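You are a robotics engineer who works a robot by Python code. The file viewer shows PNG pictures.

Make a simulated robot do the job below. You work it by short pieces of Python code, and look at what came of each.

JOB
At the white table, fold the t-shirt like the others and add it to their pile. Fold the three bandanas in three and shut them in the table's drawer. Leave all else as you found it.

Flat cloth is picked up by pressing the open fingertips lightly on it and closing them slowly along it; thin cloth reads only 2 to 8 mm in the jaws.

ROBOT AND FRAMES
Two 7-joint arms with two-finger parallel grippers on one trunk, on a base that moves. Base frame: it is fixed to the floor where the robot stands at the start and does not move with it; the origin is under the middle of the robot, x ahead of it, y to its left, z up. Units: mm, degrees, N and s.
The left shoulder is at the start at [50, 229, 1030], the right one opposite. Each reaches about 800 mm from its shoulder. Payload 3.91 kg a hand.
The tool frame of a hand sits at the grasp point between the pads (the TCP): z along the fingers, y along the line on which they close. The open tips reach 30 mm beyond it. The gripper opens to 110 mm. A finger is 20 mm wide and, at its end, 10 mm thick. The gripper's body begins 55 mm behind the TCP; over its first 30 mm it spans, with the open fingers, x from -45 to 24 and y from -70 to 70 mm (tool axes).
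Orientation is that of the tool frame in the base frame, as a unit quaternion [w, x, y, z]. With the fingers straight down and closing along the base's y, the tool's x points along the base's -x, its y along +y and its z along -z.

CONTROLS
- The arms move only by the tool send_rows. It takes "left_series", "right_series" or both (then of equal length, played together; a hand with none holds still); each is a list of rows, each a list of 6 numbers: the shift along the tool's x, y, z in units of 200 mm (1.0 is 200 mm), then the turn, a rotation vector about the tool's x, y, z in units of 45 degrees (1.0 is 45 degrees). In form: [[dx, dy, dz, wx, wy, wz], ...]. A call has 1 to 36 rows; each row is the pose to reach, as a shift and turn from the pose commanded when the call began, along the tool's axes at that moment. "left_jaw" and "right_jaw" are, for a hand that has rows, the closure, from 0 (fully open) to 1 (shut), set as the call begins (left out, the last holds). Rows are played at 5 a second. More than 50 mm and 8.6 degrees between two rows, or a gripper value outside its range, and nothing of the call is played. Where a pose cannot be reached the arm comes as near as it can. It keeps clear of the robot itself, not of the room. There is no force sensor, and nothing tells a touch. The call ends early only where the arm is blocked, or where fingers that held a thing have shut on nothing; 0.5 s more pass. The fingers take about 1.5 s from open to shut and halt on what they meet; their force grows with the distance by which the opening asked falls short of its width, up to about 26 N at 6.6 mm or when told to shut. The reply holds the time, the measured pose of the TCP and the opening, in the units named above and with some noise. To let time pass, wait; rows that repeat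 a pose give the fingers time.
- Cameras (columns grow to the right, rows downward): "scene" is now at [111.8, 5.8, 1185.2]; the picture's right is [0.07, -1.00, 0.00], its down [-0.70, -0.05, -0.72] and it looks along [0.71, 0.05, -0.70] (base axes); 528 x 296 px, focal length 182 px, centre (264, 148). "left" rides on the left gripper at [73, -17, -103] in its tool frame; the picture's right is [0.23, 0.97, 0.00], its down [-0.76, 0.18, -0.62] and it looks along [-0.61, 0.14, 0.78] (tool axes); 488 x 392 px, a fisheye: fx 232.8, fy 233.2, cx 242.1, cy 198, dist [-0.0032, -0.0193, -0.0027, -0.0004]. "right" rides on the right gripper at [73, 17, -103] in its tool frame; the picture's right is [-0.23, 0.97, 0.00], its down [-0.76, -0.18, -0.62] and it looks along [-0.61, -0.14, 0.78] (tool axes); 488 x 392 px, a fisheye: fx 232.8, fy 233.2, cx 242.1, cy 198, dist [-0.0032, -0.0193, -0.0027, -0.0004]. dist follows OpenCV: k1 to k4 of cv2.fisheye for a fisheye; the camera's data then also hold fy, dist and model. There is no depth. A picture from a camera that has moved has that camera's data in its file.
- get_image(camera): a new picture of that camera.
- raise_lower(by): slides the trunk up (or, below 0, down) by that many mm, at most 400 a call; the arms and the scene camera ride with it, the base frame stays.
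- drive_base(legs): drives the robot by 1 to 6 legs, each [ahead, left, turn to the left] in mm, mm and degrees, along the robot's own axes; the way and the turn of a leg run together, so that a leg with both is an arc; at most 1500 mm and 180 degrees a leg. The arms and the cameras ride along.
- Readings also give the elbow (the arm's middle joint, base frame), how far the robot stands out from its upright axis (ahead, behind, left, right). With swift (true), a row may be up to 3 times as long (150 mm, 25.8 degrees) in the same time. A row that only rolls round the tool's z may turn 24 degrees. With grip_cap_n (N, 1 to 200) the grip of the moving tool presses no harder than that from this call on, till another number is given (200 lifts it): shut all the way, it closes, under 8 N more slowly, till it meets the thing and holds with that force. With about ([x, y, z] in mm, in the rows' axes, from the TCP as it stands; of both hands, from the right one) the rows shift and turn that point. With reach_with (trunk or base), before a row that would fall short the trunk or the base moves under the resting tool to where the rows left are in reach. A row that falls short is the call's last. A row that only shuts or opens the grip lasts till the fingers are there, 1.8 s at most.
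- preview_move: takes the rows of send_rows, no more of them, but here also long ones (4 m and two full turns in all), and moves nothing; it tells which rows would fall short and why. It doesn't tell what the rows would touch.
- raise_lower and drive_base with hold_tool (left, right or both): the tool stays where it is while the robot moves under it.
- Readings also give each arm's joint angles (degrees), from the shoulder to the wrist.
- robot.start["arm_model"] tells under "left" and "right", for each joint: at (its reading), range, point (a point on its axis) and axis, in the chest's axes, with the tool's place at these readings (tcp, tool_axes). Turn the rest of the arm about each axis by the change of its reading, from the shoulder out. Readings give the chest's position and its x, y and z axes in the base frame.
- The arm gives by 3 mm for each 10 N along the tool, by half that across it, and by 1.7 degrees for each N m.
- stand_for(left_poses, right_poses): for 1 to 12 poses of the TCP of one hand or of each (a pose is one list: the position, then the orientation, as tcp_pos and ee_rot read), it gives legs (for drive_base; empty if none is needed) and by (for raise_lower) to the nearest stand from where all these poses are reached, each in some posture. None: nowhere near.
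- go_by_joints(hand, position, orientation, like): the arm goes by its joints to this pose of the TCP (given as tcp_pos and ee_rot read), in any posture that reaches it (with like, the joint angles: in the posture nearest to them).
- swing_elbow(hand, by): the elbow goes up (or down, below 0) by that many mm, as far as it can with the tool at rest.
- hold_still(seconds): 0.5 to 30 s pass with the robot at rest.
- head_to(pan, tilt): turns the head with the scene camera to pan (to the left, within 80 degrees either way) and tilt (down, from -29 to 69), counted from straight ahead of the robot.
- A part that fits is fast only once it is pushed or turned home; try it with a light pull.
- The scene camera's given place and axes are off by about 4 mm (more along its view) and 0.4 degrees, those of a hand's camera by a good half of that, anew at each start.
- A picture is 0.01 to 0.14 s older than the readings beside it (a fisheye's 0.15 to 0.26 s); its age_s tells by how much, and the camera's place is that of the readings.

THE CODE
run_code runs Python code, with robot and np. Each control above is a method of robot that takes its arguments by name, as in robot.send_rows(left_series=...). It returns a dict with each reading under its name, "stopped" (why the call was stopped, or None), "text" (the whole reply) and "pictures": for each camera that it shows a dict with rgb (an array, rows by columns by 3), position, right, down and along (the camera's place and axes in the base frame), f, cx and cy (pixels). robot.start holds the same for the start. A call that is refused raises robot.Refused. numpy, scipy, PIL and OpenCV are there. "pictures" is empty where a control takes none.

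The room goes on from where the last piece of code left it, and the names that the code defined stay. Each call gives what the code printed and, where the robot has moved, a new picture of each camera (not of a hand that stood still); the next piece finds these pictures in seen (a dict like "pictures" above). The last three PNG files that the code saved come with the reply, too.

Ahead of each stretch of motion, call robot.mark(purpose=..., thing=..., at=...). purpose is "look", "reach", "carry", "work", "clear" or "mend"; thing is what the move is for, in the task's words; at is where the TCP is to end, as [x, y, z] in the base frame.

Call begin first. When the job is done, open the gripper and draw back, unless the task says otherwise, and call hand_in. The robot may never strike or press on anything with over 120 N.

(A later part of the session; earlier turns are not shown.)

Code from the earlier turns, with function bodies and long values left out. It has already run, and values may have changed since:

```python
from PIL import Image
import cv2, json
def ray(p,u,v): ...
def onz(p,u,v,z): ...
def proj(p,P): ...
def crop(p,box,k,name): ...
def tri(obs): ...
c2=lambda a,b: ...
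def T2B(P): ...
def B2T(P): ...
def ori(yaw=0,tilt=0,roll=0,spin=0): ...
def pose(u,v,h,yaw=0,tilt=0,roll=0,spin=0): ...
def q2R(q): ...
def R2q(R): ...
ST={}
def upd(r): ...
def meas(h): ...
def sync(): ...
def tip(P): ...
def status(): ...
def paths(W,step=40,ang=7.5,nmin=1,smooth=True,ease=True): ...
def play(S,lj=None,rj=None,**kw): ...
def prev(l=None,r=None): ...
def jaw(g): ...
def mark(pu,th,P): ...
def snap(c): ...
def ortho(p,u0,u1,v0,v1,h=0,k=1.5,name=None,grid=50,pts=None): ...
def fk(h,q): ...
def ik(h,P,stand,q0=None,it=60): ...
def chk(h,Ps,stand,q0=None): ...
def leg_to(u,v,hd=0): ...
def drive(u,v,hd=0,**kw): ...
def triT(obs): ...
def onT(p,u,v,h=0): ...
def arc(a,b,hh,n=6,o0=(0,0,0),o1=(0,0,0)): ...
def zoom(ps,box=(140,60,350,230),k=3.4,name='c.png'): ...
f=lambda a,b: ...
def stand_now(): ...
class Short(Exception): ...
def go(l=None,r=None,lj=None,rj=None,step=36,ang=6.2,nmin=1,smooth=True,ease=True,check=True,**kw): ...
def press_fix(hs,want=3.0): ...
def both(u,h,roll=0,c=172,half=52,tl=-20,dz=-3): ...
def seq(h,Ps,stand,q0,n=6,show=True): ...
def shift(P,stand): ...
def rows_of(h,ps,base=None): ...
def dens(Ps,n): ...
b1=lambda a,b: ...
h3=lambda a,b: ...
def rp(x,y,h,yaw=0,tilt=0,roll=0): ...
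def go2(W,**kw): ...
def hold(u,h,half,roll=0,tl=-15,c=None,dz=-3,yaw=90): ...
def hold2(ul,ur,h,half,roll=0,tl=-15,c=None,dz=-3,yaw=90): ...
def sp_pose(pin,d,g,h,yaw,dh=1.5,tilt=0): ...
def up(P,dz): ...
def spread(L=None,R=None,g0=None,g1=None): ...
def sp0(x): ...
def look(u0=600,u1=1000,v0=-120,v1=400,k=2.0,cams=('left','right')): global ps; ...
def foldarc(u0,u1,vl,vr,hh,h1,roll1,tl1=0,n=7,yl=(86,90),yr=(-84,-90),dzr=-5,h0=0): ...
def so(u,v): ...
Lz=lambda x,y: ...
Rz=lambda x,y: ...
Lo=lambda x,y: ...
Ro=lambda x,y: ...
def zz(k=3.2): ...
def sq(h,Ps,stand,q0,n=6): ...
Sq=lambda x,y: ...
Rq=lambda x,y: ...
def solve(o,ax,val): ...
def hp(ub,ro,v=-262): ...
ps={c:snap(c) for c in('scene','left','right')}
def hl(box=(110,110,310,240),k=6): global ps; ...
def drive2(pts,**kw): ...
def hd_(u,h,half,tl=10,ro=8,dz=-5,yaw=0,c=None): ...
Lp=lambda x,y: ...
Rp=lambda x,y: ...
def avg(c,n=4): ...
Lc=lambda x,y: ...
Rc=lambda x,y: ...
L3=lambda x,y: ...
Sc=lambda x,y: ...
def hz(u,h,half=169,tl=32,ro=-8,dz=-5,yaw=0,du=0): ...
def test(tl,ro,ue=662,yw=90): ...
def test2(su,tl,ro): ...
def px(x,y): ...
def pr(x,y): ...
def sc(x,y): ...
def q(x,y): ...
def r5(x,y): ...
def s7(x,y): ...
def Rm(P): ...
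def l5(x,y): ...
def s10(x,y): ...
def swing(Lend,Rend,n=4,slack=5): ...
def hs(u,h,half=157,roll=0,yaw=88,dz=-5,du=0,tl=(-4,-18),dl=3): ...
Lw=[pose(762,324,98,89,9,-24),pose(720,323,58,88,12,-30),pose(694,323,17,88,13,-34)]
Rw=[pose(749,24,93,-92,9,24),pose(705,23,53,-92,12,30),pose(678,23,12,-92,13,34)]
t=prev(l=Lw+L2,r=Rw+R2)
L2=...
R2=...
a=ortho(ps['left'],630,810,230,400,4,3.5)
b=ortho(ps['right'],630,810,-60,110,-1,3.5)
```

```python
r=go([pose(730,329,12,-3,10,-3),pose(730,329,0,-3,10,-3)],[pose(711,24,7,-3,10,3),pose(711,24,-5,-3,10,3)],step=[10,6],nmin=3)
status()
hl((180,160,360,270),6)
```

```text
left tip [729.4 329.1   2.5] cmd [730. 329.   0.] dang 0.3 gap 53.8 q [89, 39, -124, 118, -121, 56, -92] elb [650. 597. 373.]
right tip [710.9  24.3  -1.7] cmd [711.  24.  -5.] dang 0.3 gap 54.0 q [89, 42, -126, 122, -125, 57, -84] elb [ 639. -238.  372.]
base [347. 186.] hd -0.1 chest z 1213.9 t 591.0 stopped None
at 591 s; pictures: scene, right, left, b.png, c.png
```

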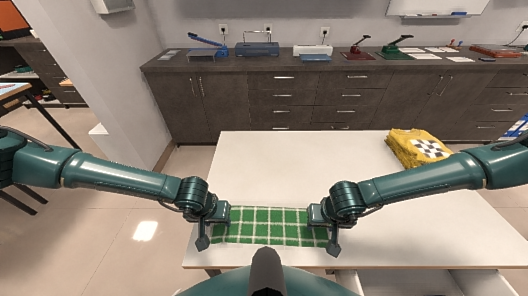

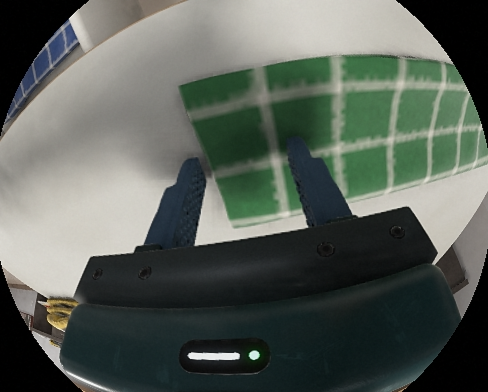

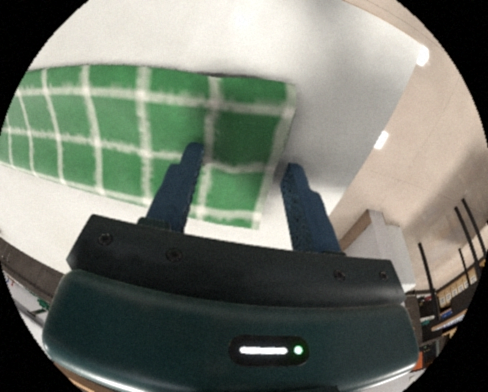

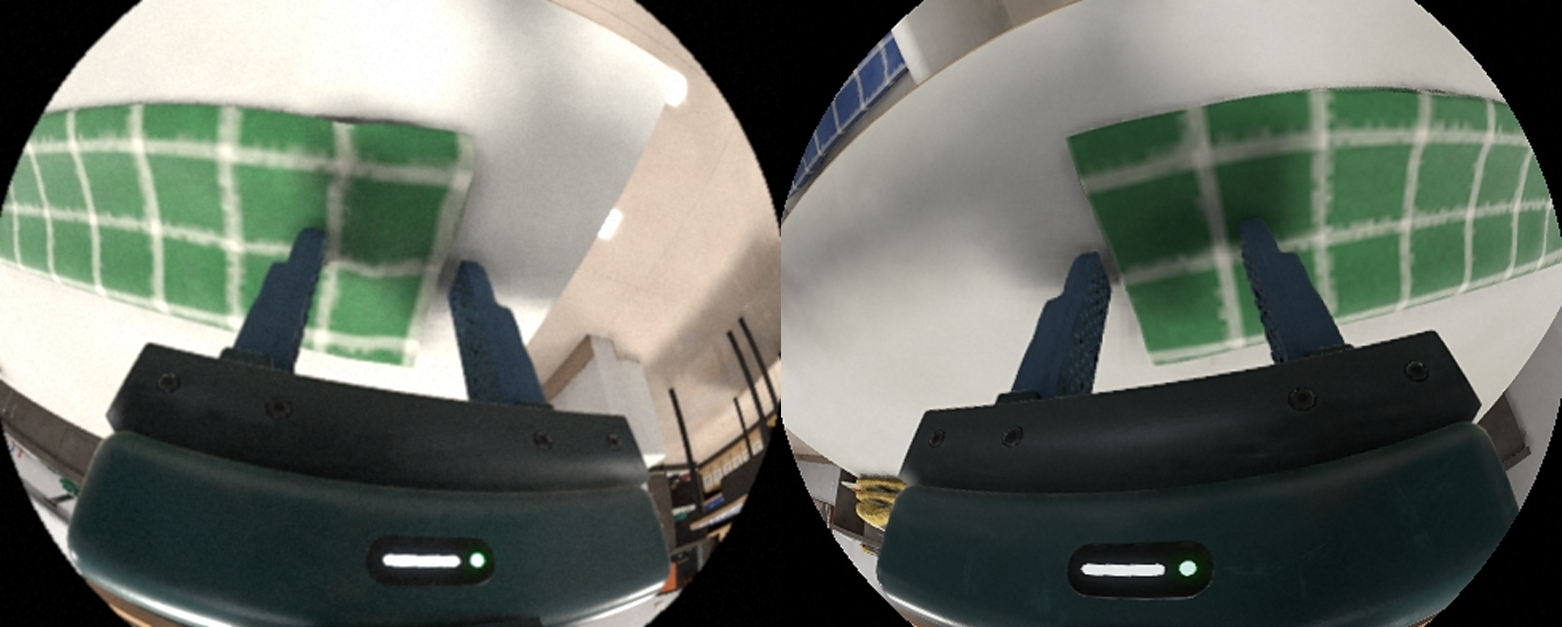

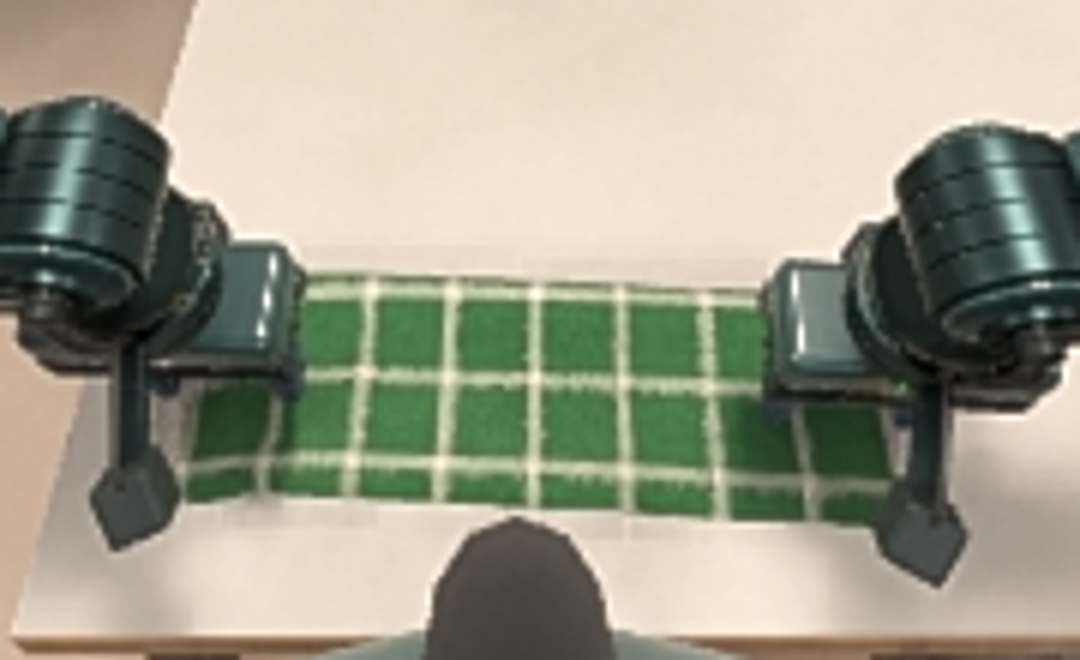

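```python
mark('reach','green bandana',pose(729,304,1,-3,10,-4))
seq=((9,3),(17,3.5),(23,4),(25,4.5))
S={'left':[pose(730-d*.05,329-d,0,-3,10,-ro) for d,ro in seq],'right':[pose(711+d*.05,24+d,-4.7,-3,10,ro) for d,ro in seq]}
r=play(S,lj=1,rj=1,grip_cap_n=16)
print(ST['left_finger_gap'],ST['right_finger_gap'])
S={'left':[pose(729,304,0.8,-3,10,-4.5)]*3,'right':[pose(712,49,-3.6,-3,10,4.5)]*3}
r=play(S,lj=1,rj=1,grip_cap_n=200)
status()
hl((180,160,360,270),6)
```

```text
26.5 27.6
left tip [729.2 304.2   2.4] cmd [729.  304.    0.8] dang 0.3 gap 4.9 q [87, 36, -122, 117, -121, 57, -90] elb [660. 583. 367.]
right tip [712.3  49.7  -1.5] cmd [712.   49.   -3.6] dang 0.3 gap 7.4 q [87, 38, -124, 121, -124, 58, -82] elb [ 650. -223.  366.]
base [347. 187.] hd -0.1 chest z 1213.7 t 593.1 stopped None
at 593 s; pictures: scene, right, left, b.png, c.png
```

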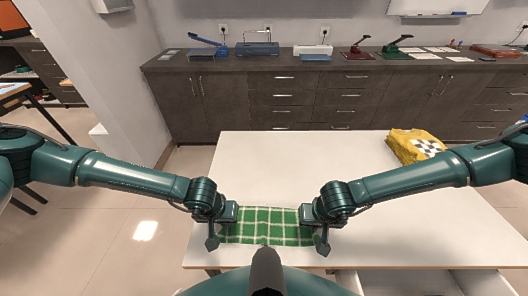

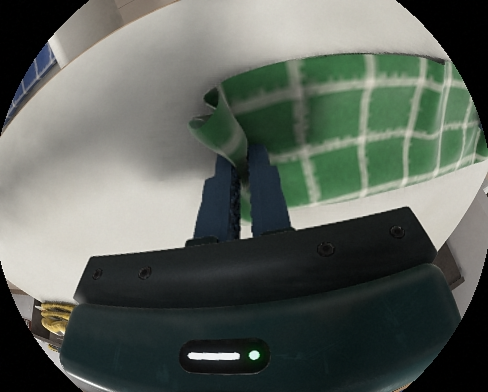

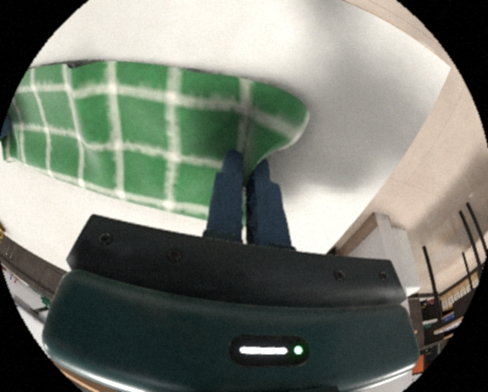

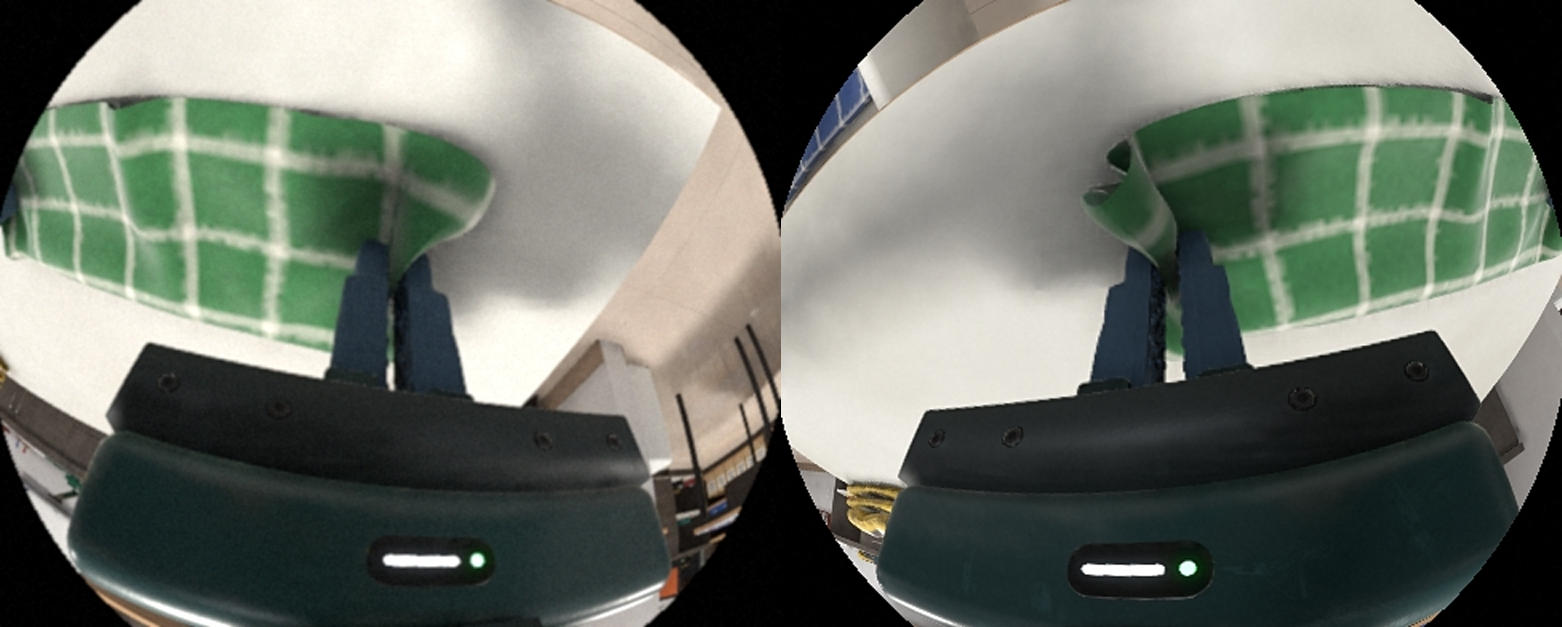

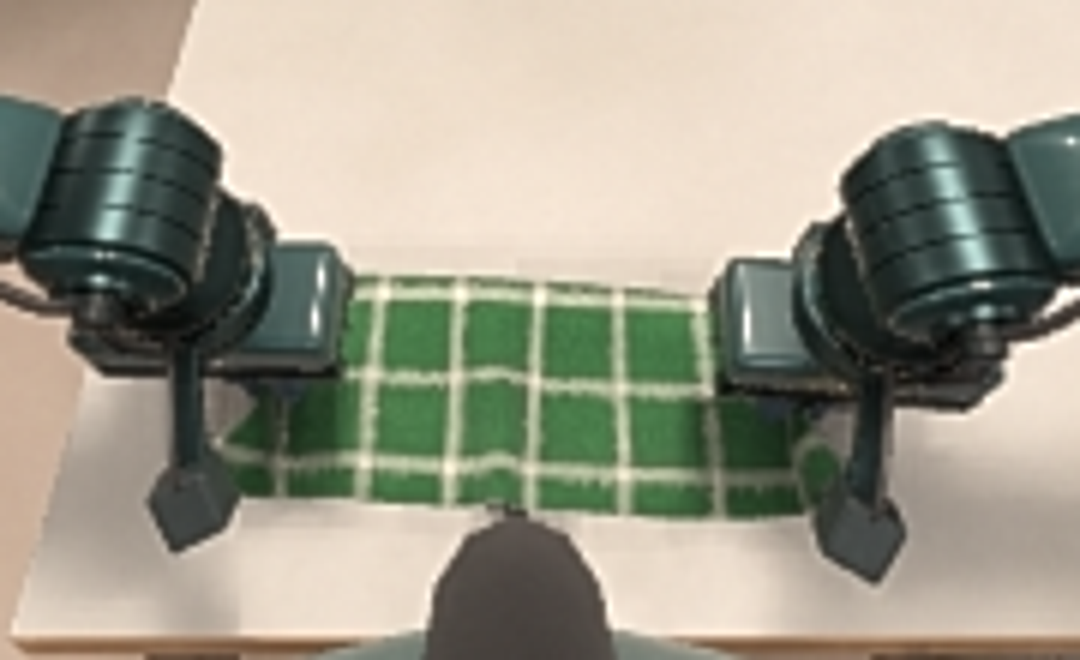

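```python
mark('carry','green bandana',pose(750,310,72,0,10,0))
r=go([pose(730,303,25,-3,10,-3),pose(750,310,72,0,10,0)],[pose(714,51,20,-3,10,3),pose(750,61,67,0,10,0)],step=16)
status()
hl((180,150,360,270),6)
```

```text
left tip [750.  310.4  71.8] cmd [750. 310.  72.] dang 0.1 gap 4.7 q [96, 36, -118, 119, -108, 66, -92] elb [660. 581. 410.]
right tip [749.6  61.2  67.6] cmd [750.  61.  67.] dang 0.2 gap 4.6 q [97, 34, -120, 118, -108, 64, -92] elb [ 662. -206.  414.]
base [347. 187.] hd -0.1 chest z 1214.1 t 594.9 stopped None
at 595 s; pictures: scene, right, left, b.png, c.png
```

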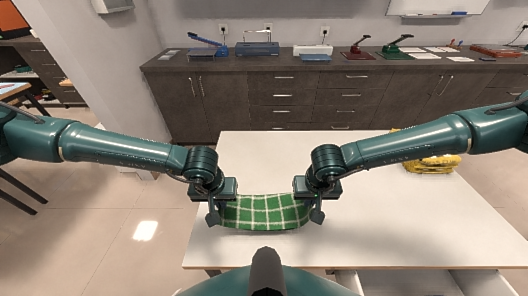

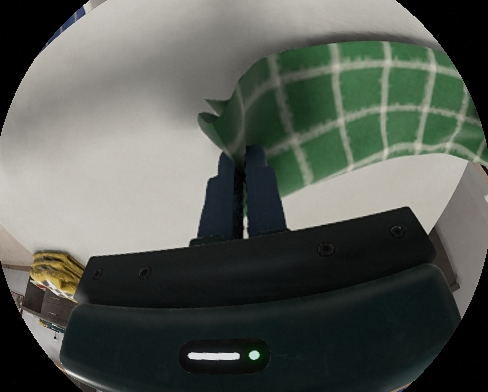

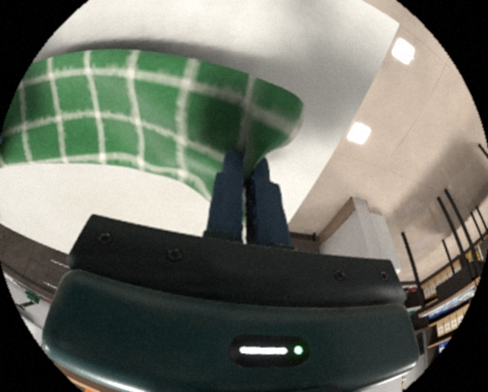

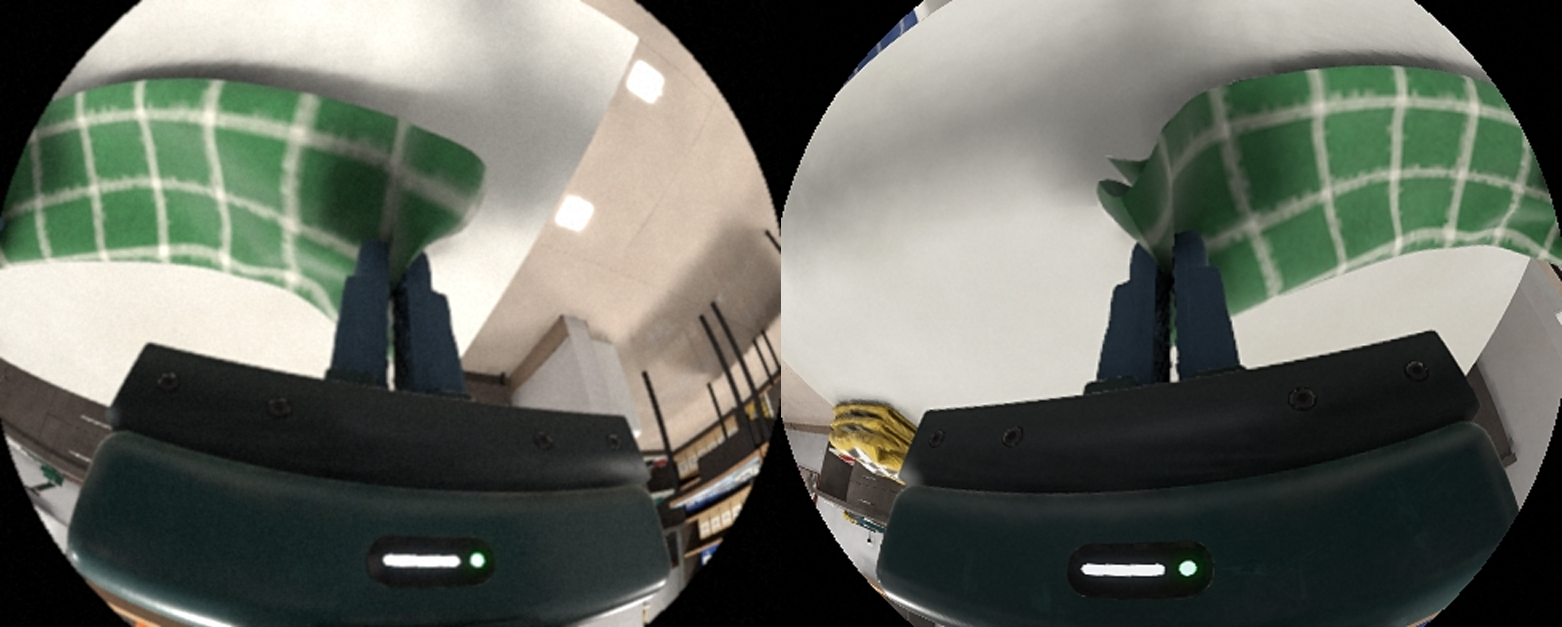

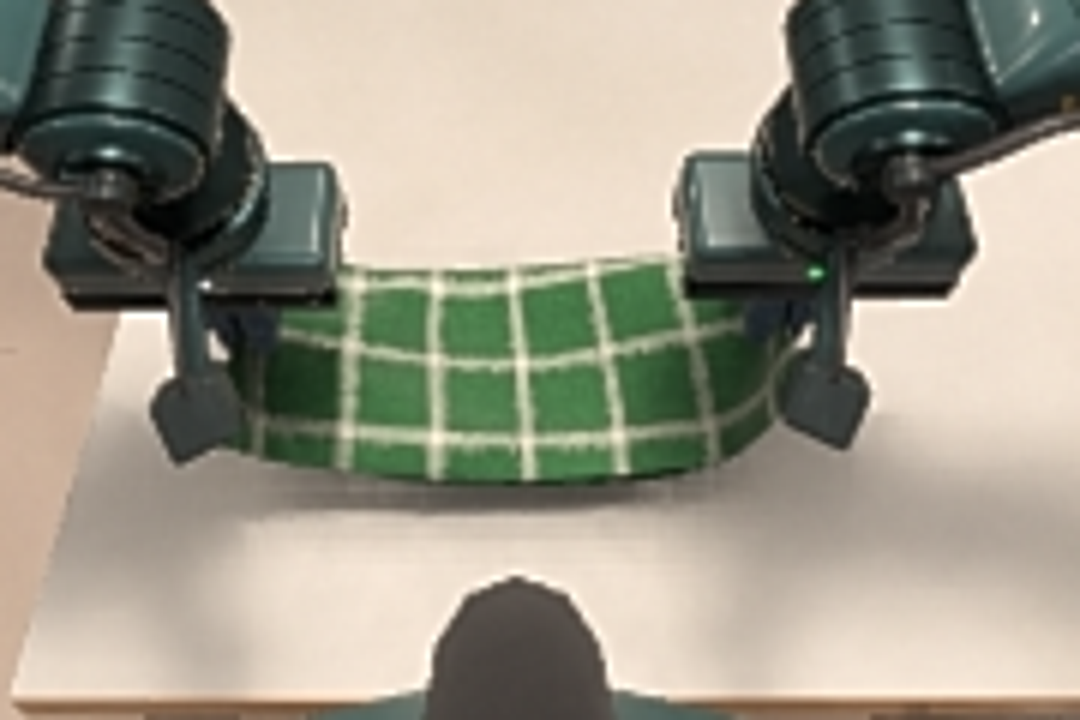

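```python
mark('carry','green bandana',hd_(490,72,124)[0])
r=drive2([(82,184,0),(80,-266,0)])
status()
look(330,800,-520,-20,k=1.8)
a=ortho(ps['left'],330,620,-280,-40,-205,2.6,grid=20);b=ortho(ps['right'],330,620,-520,-280,-210,2.6,grid=20)
Image.fromarray(np.hstack([a,b])).save('c.png')
```

```text
left tip [ 477.  -140.3   71.8] cmd [ 477.  -140.3   71.8] dang 0.0 gap 4.7 q [96, 36, -118, 119, -108, 66, -92] elb [387. 130. 410.]
right tip [ 478.2 -388.9   67.4] cmd [ 478.2 -388.9   67.4] dang 0.0 gap 4.6 q [97, 34, -120, 118, -108, 64, -92] elb [ 391. -656.  414.]
base [  77. -267.] hd 0.1 chest z 1214.1 t 600.8 stopped None
at 601 s; pictures: scene, right, left, a.png, b.png, c.png
```

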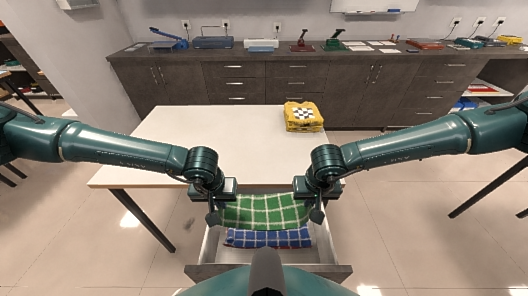

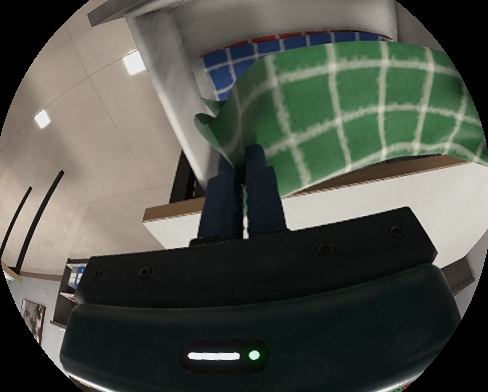

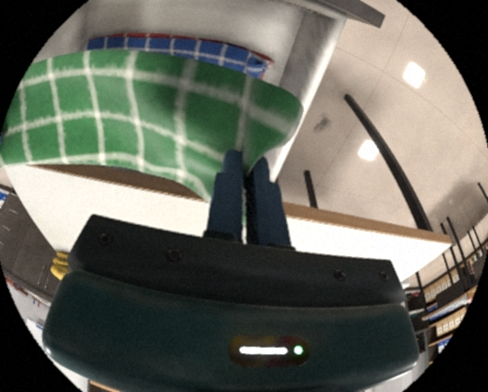

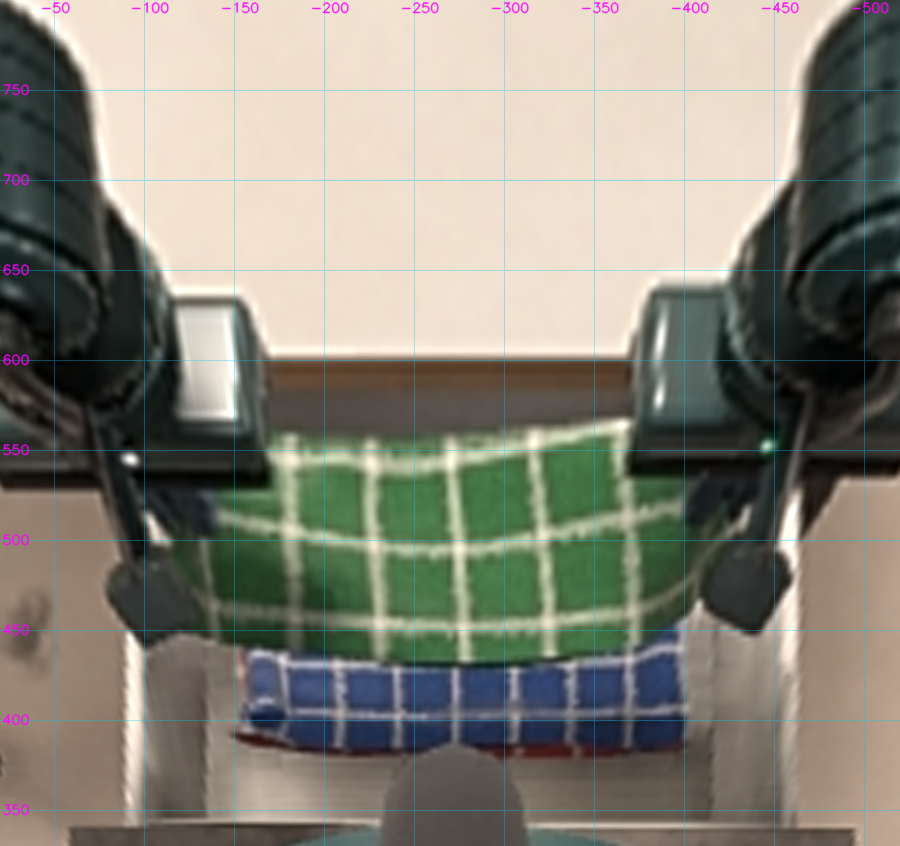

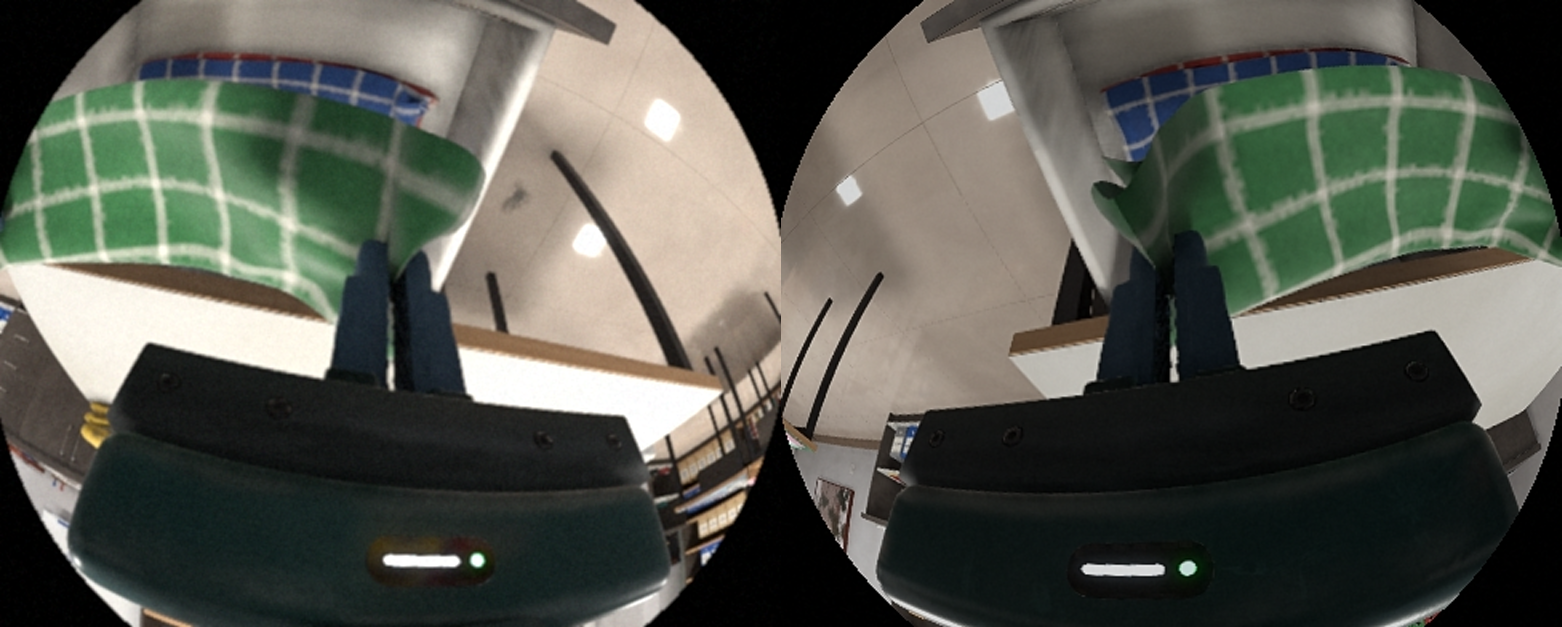

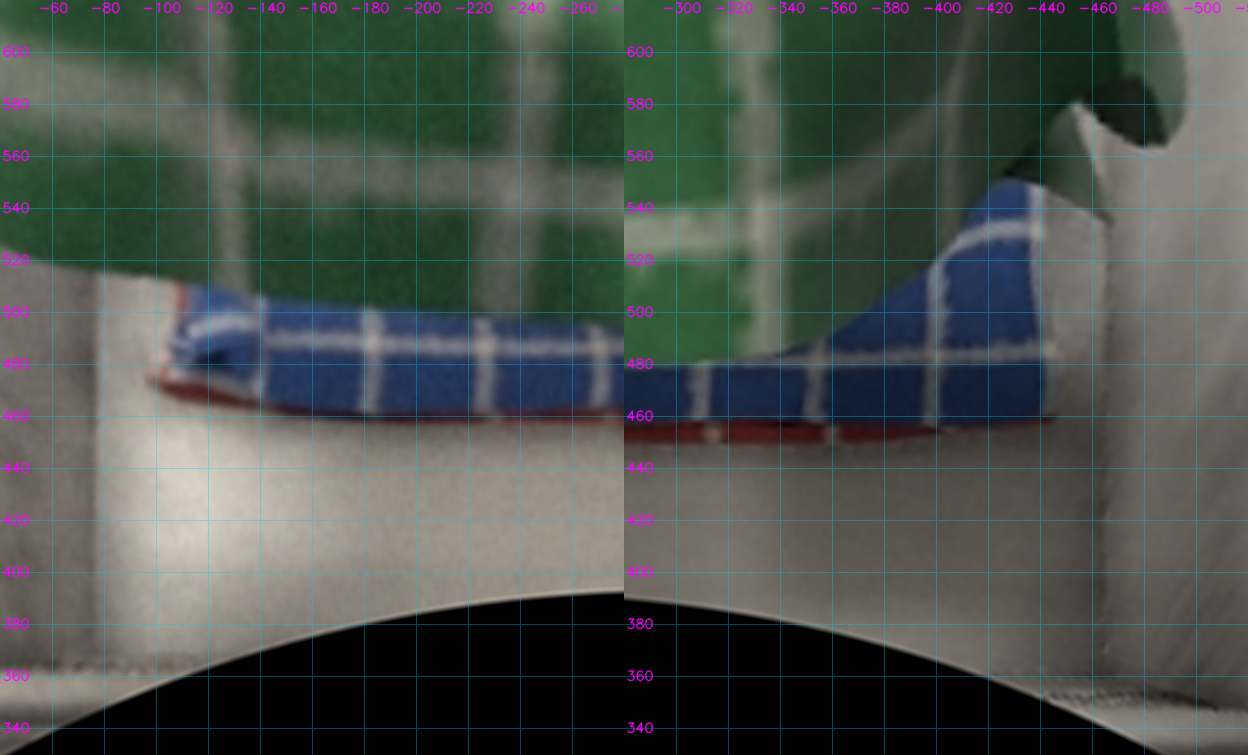

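```python
DC=-270.5
W=[hd_(503,10,124,10,5,yaw=-1),hd_(516,-90,123,10,9,yaw=-1),hd_(516,-164,127,9,12,yaw=-1),hd_(516,-179,130,8,12,yaw=-1)]
mark('carry','green bandana',W[-1][0])
r=go2(W,step=[30,34,26,10])
status()
hl((170,150,370,290),6)
```

```text
left tip [ 519.5 -140.2 -178.8] cmd [ 518.3 -140.5 -179. ] dang 0.1 gap 4.7 q [65, 11, -126, 68, -117, 54, -100] elb [401.   4. 250.]
right tip [ 514.8 -400.7 -184.2] cmd [ 513.7 -400.5 -184. ] dang 0.3 gap 4.4 q [64, 12, -125, 68, -119, 55, -98] elb [ 396. -543.  245.]
base [  77. -267.] hd 0.1 chest z 1214.9 t 603.6 stopped None
at 604 s; pictures: scene, right, left, b.png, c.png
```

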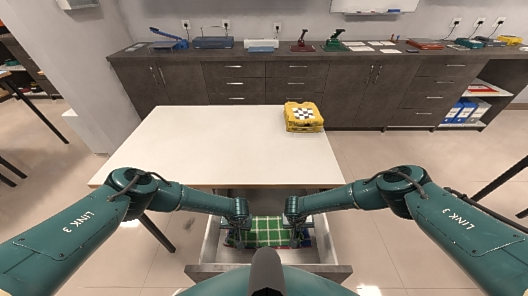

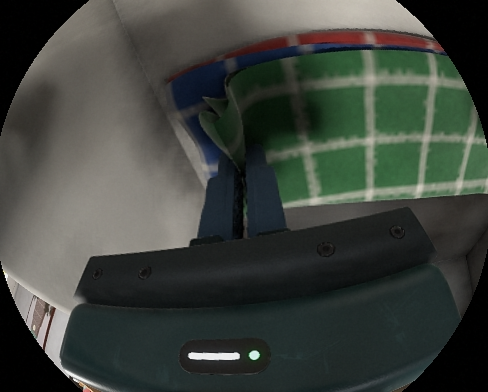

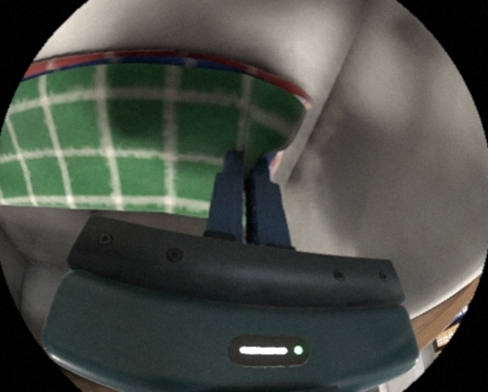

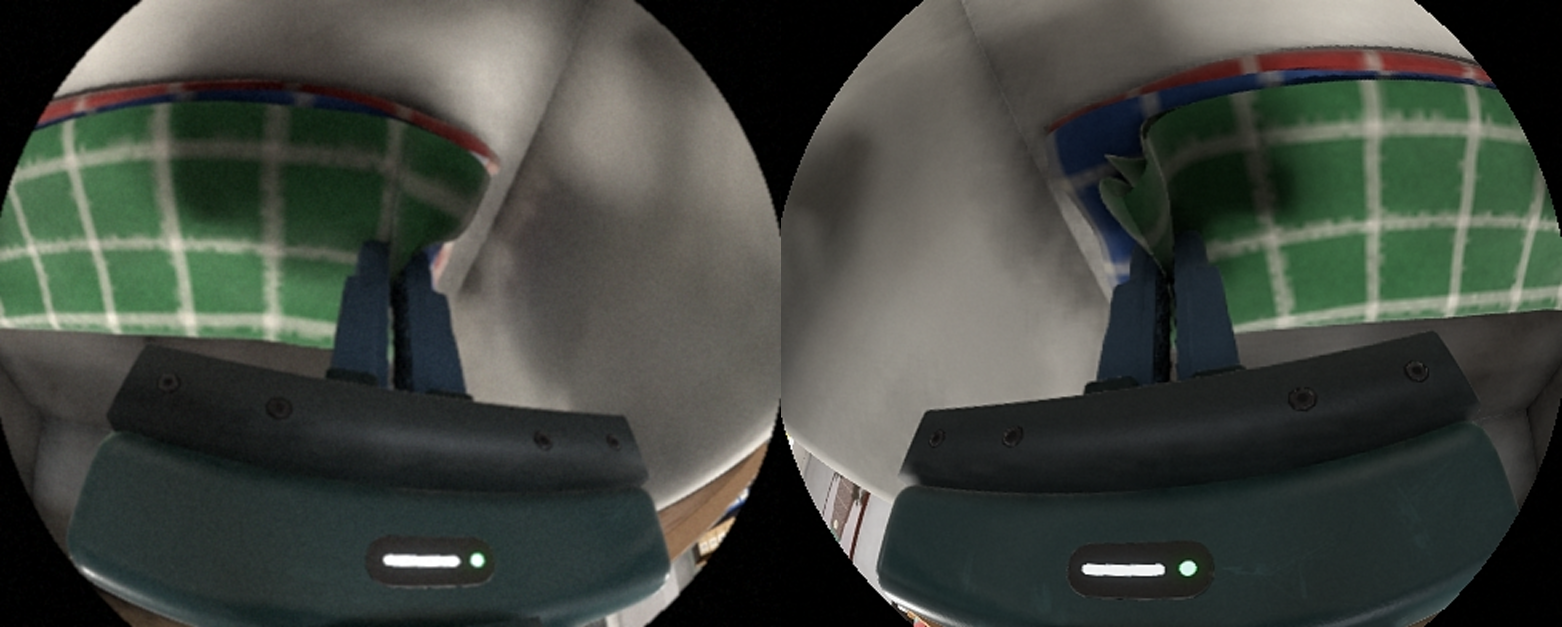

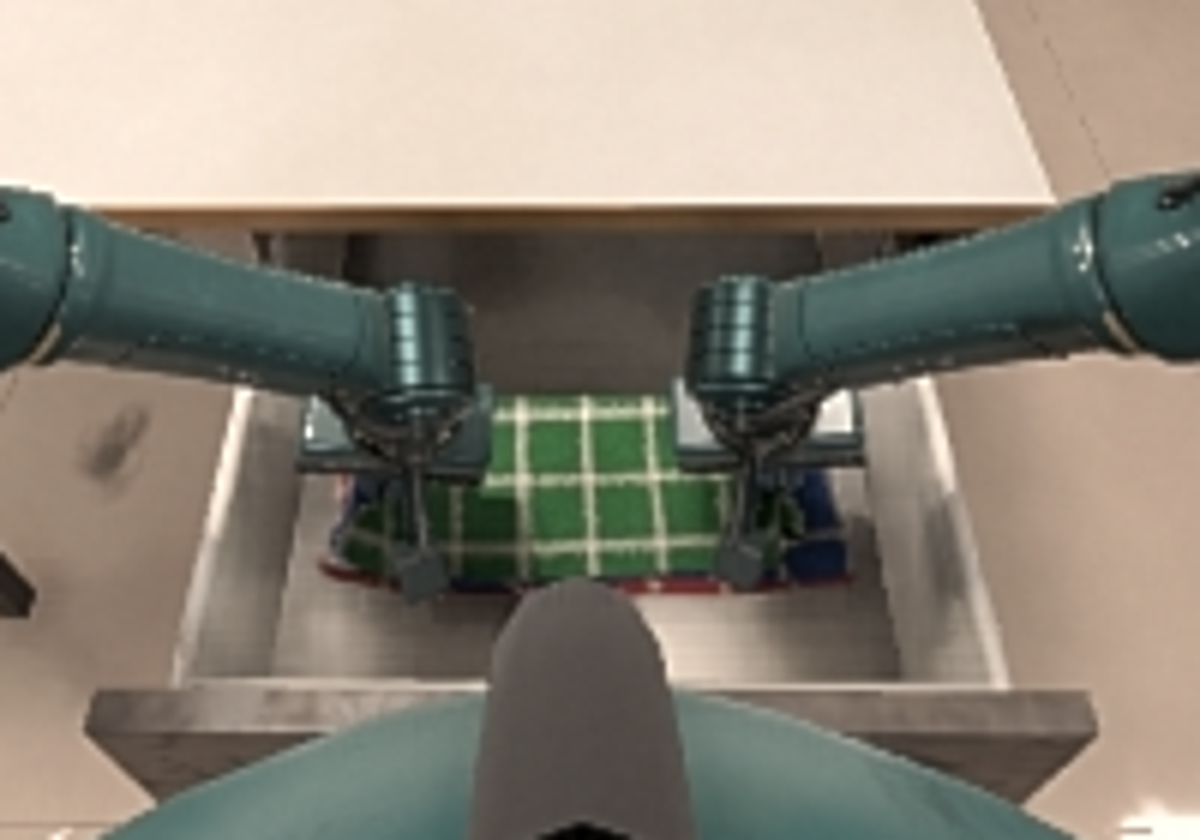

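```python
W=[hd_(516,-182,133,8,13,yaw=-1),hd_(516,-181,139,8,14,yaw=-1),hd_(516,-173,140,8,14,yaw=-1),hd_(514,-135,131,9,10,yaw=-1),hd_(500,35,135,14,4)]
mark('clear','green bandana',W[-1][0])
r=go2(W,lj=jaw(42),rj=jaw(42),step=[3,3.5,8,25,40])
status()
hl((170,150,370,290),6)
ortho(ps['scene'],330,680,-520,-20,-188,2.2,'a.png')
```

```text
left tip [ 500.6 -135.3   34.7] cmd [ 500.  -135.5   35. ] dang 0.2 gap 41.8 q [91, 32, -119, 113, -117, 67, -89] elb [399. 112. 386.]
right tip [ 500.4 -406.1   30.7] cmd [ 500.  -405.5   30. ] dang 0.1 gap 42.4 q [90, 34, -119, 114, -118, 67, -90] elb [ 394. -652.  381.]
base [  77. -267.] hd 0.1 chest z 1214.9 t 607.1 stopped None
at 607 s; pictures: scene, right, left, b.png, c.png, a.png
```

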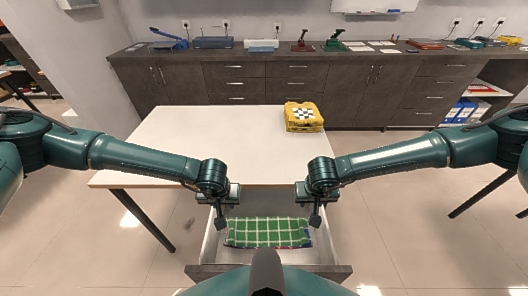

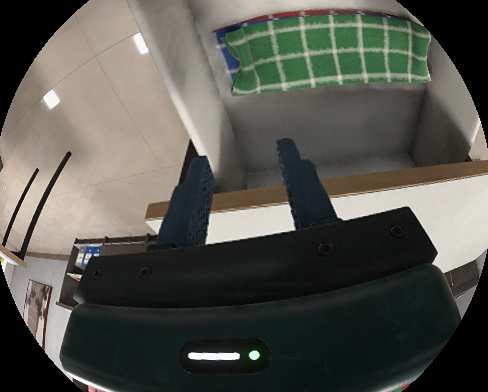

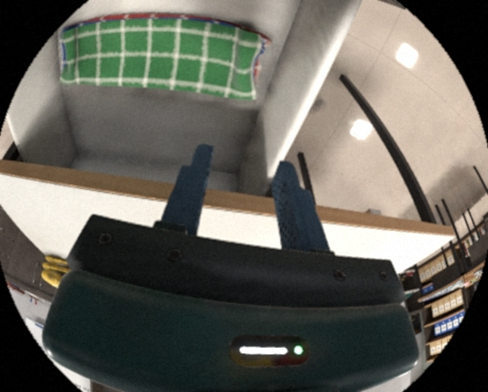

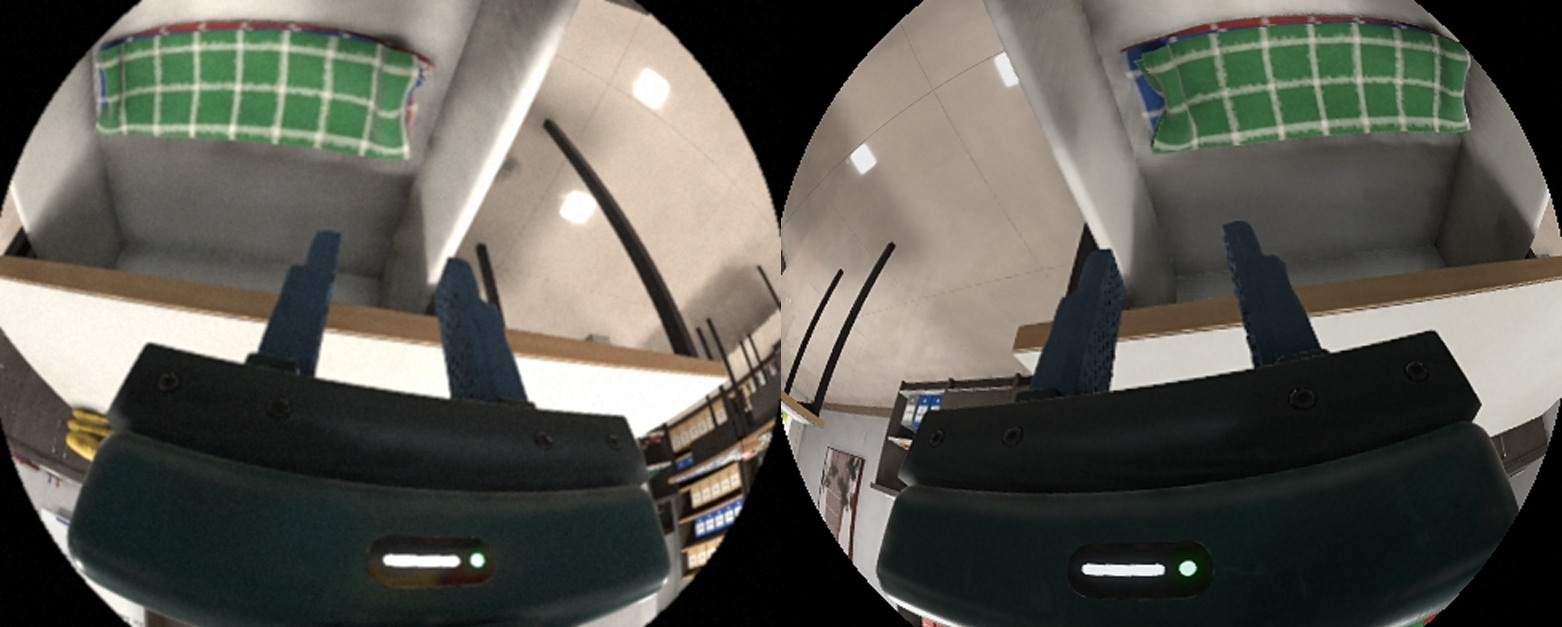

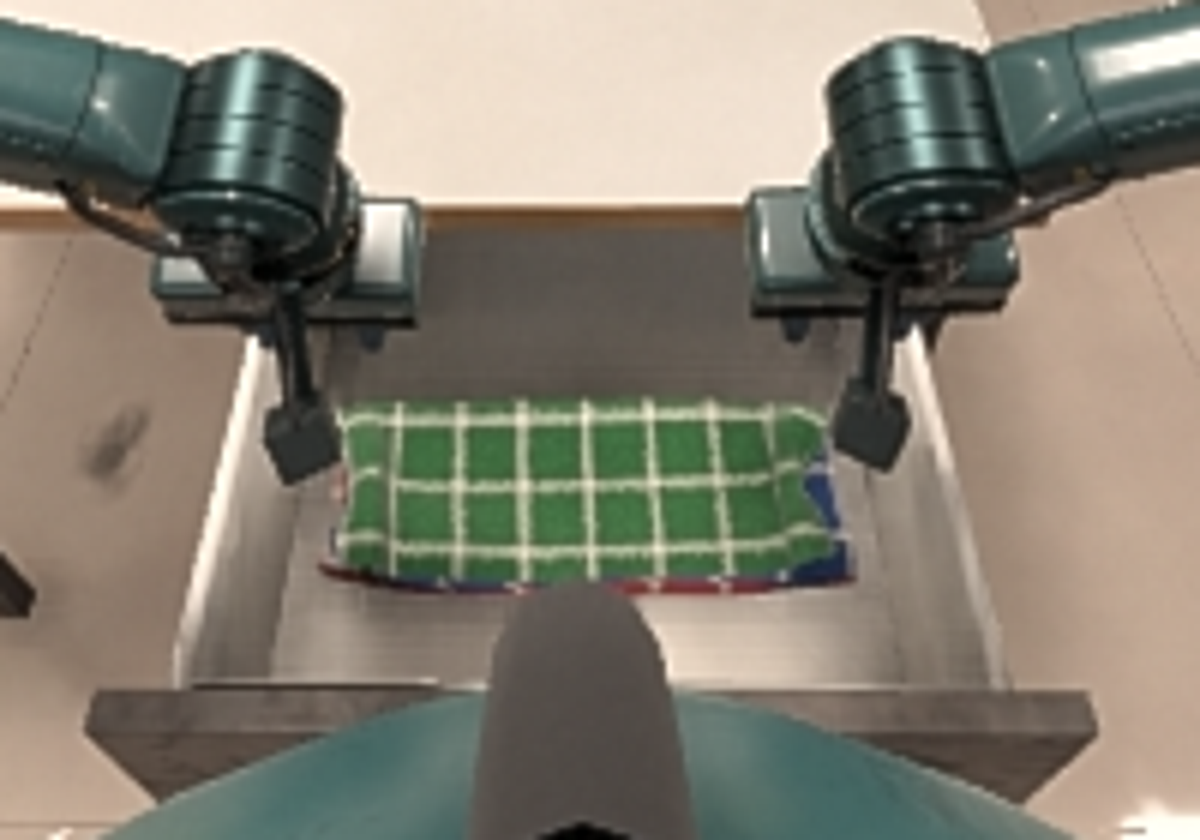

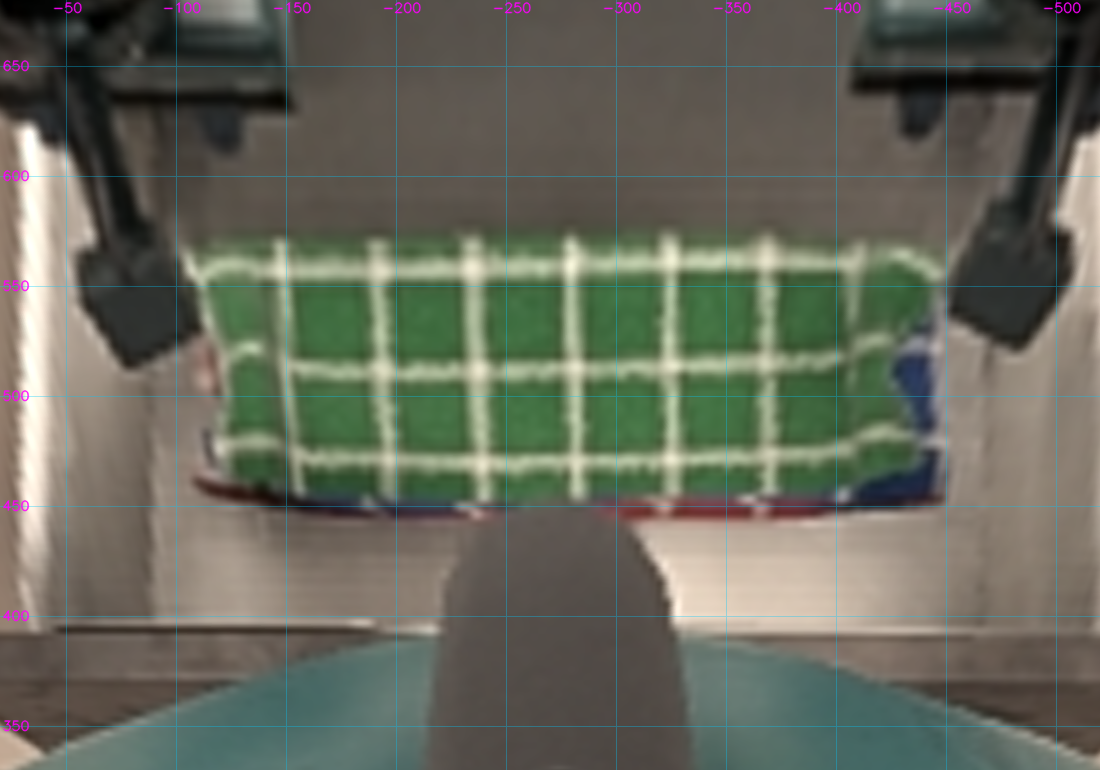

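```python
pL=avg('left',6);pR=avg('right',4);pS=avg('scene',6)
Image.fromarray(np.hstack([cv2.resize(pR['rgb'][10:105,205:290],None,fx=9,fy=9,interpolation=cv2.INTER_CUBIC),cv2.resize(pL['rgb'][10:105,45:130],None,fx=9,fy=9,interpolation=cv2.INTER_CUBIC)])).save('a.png')
Image.fromarray(np.hstack([cv2.resize(pL['rgb'][15:110,200:285],None,fx=9,fy=9,interpolation=cv2.INTER_CUBIC),cv2.resize(pR['rgb'][5:100,365:450],None,fx=9,fy=9,interpolation=cv2.INTER_CUBIC)])).save('b.png')
```

```text
at 607 s; pictures: a.png, b.png
```

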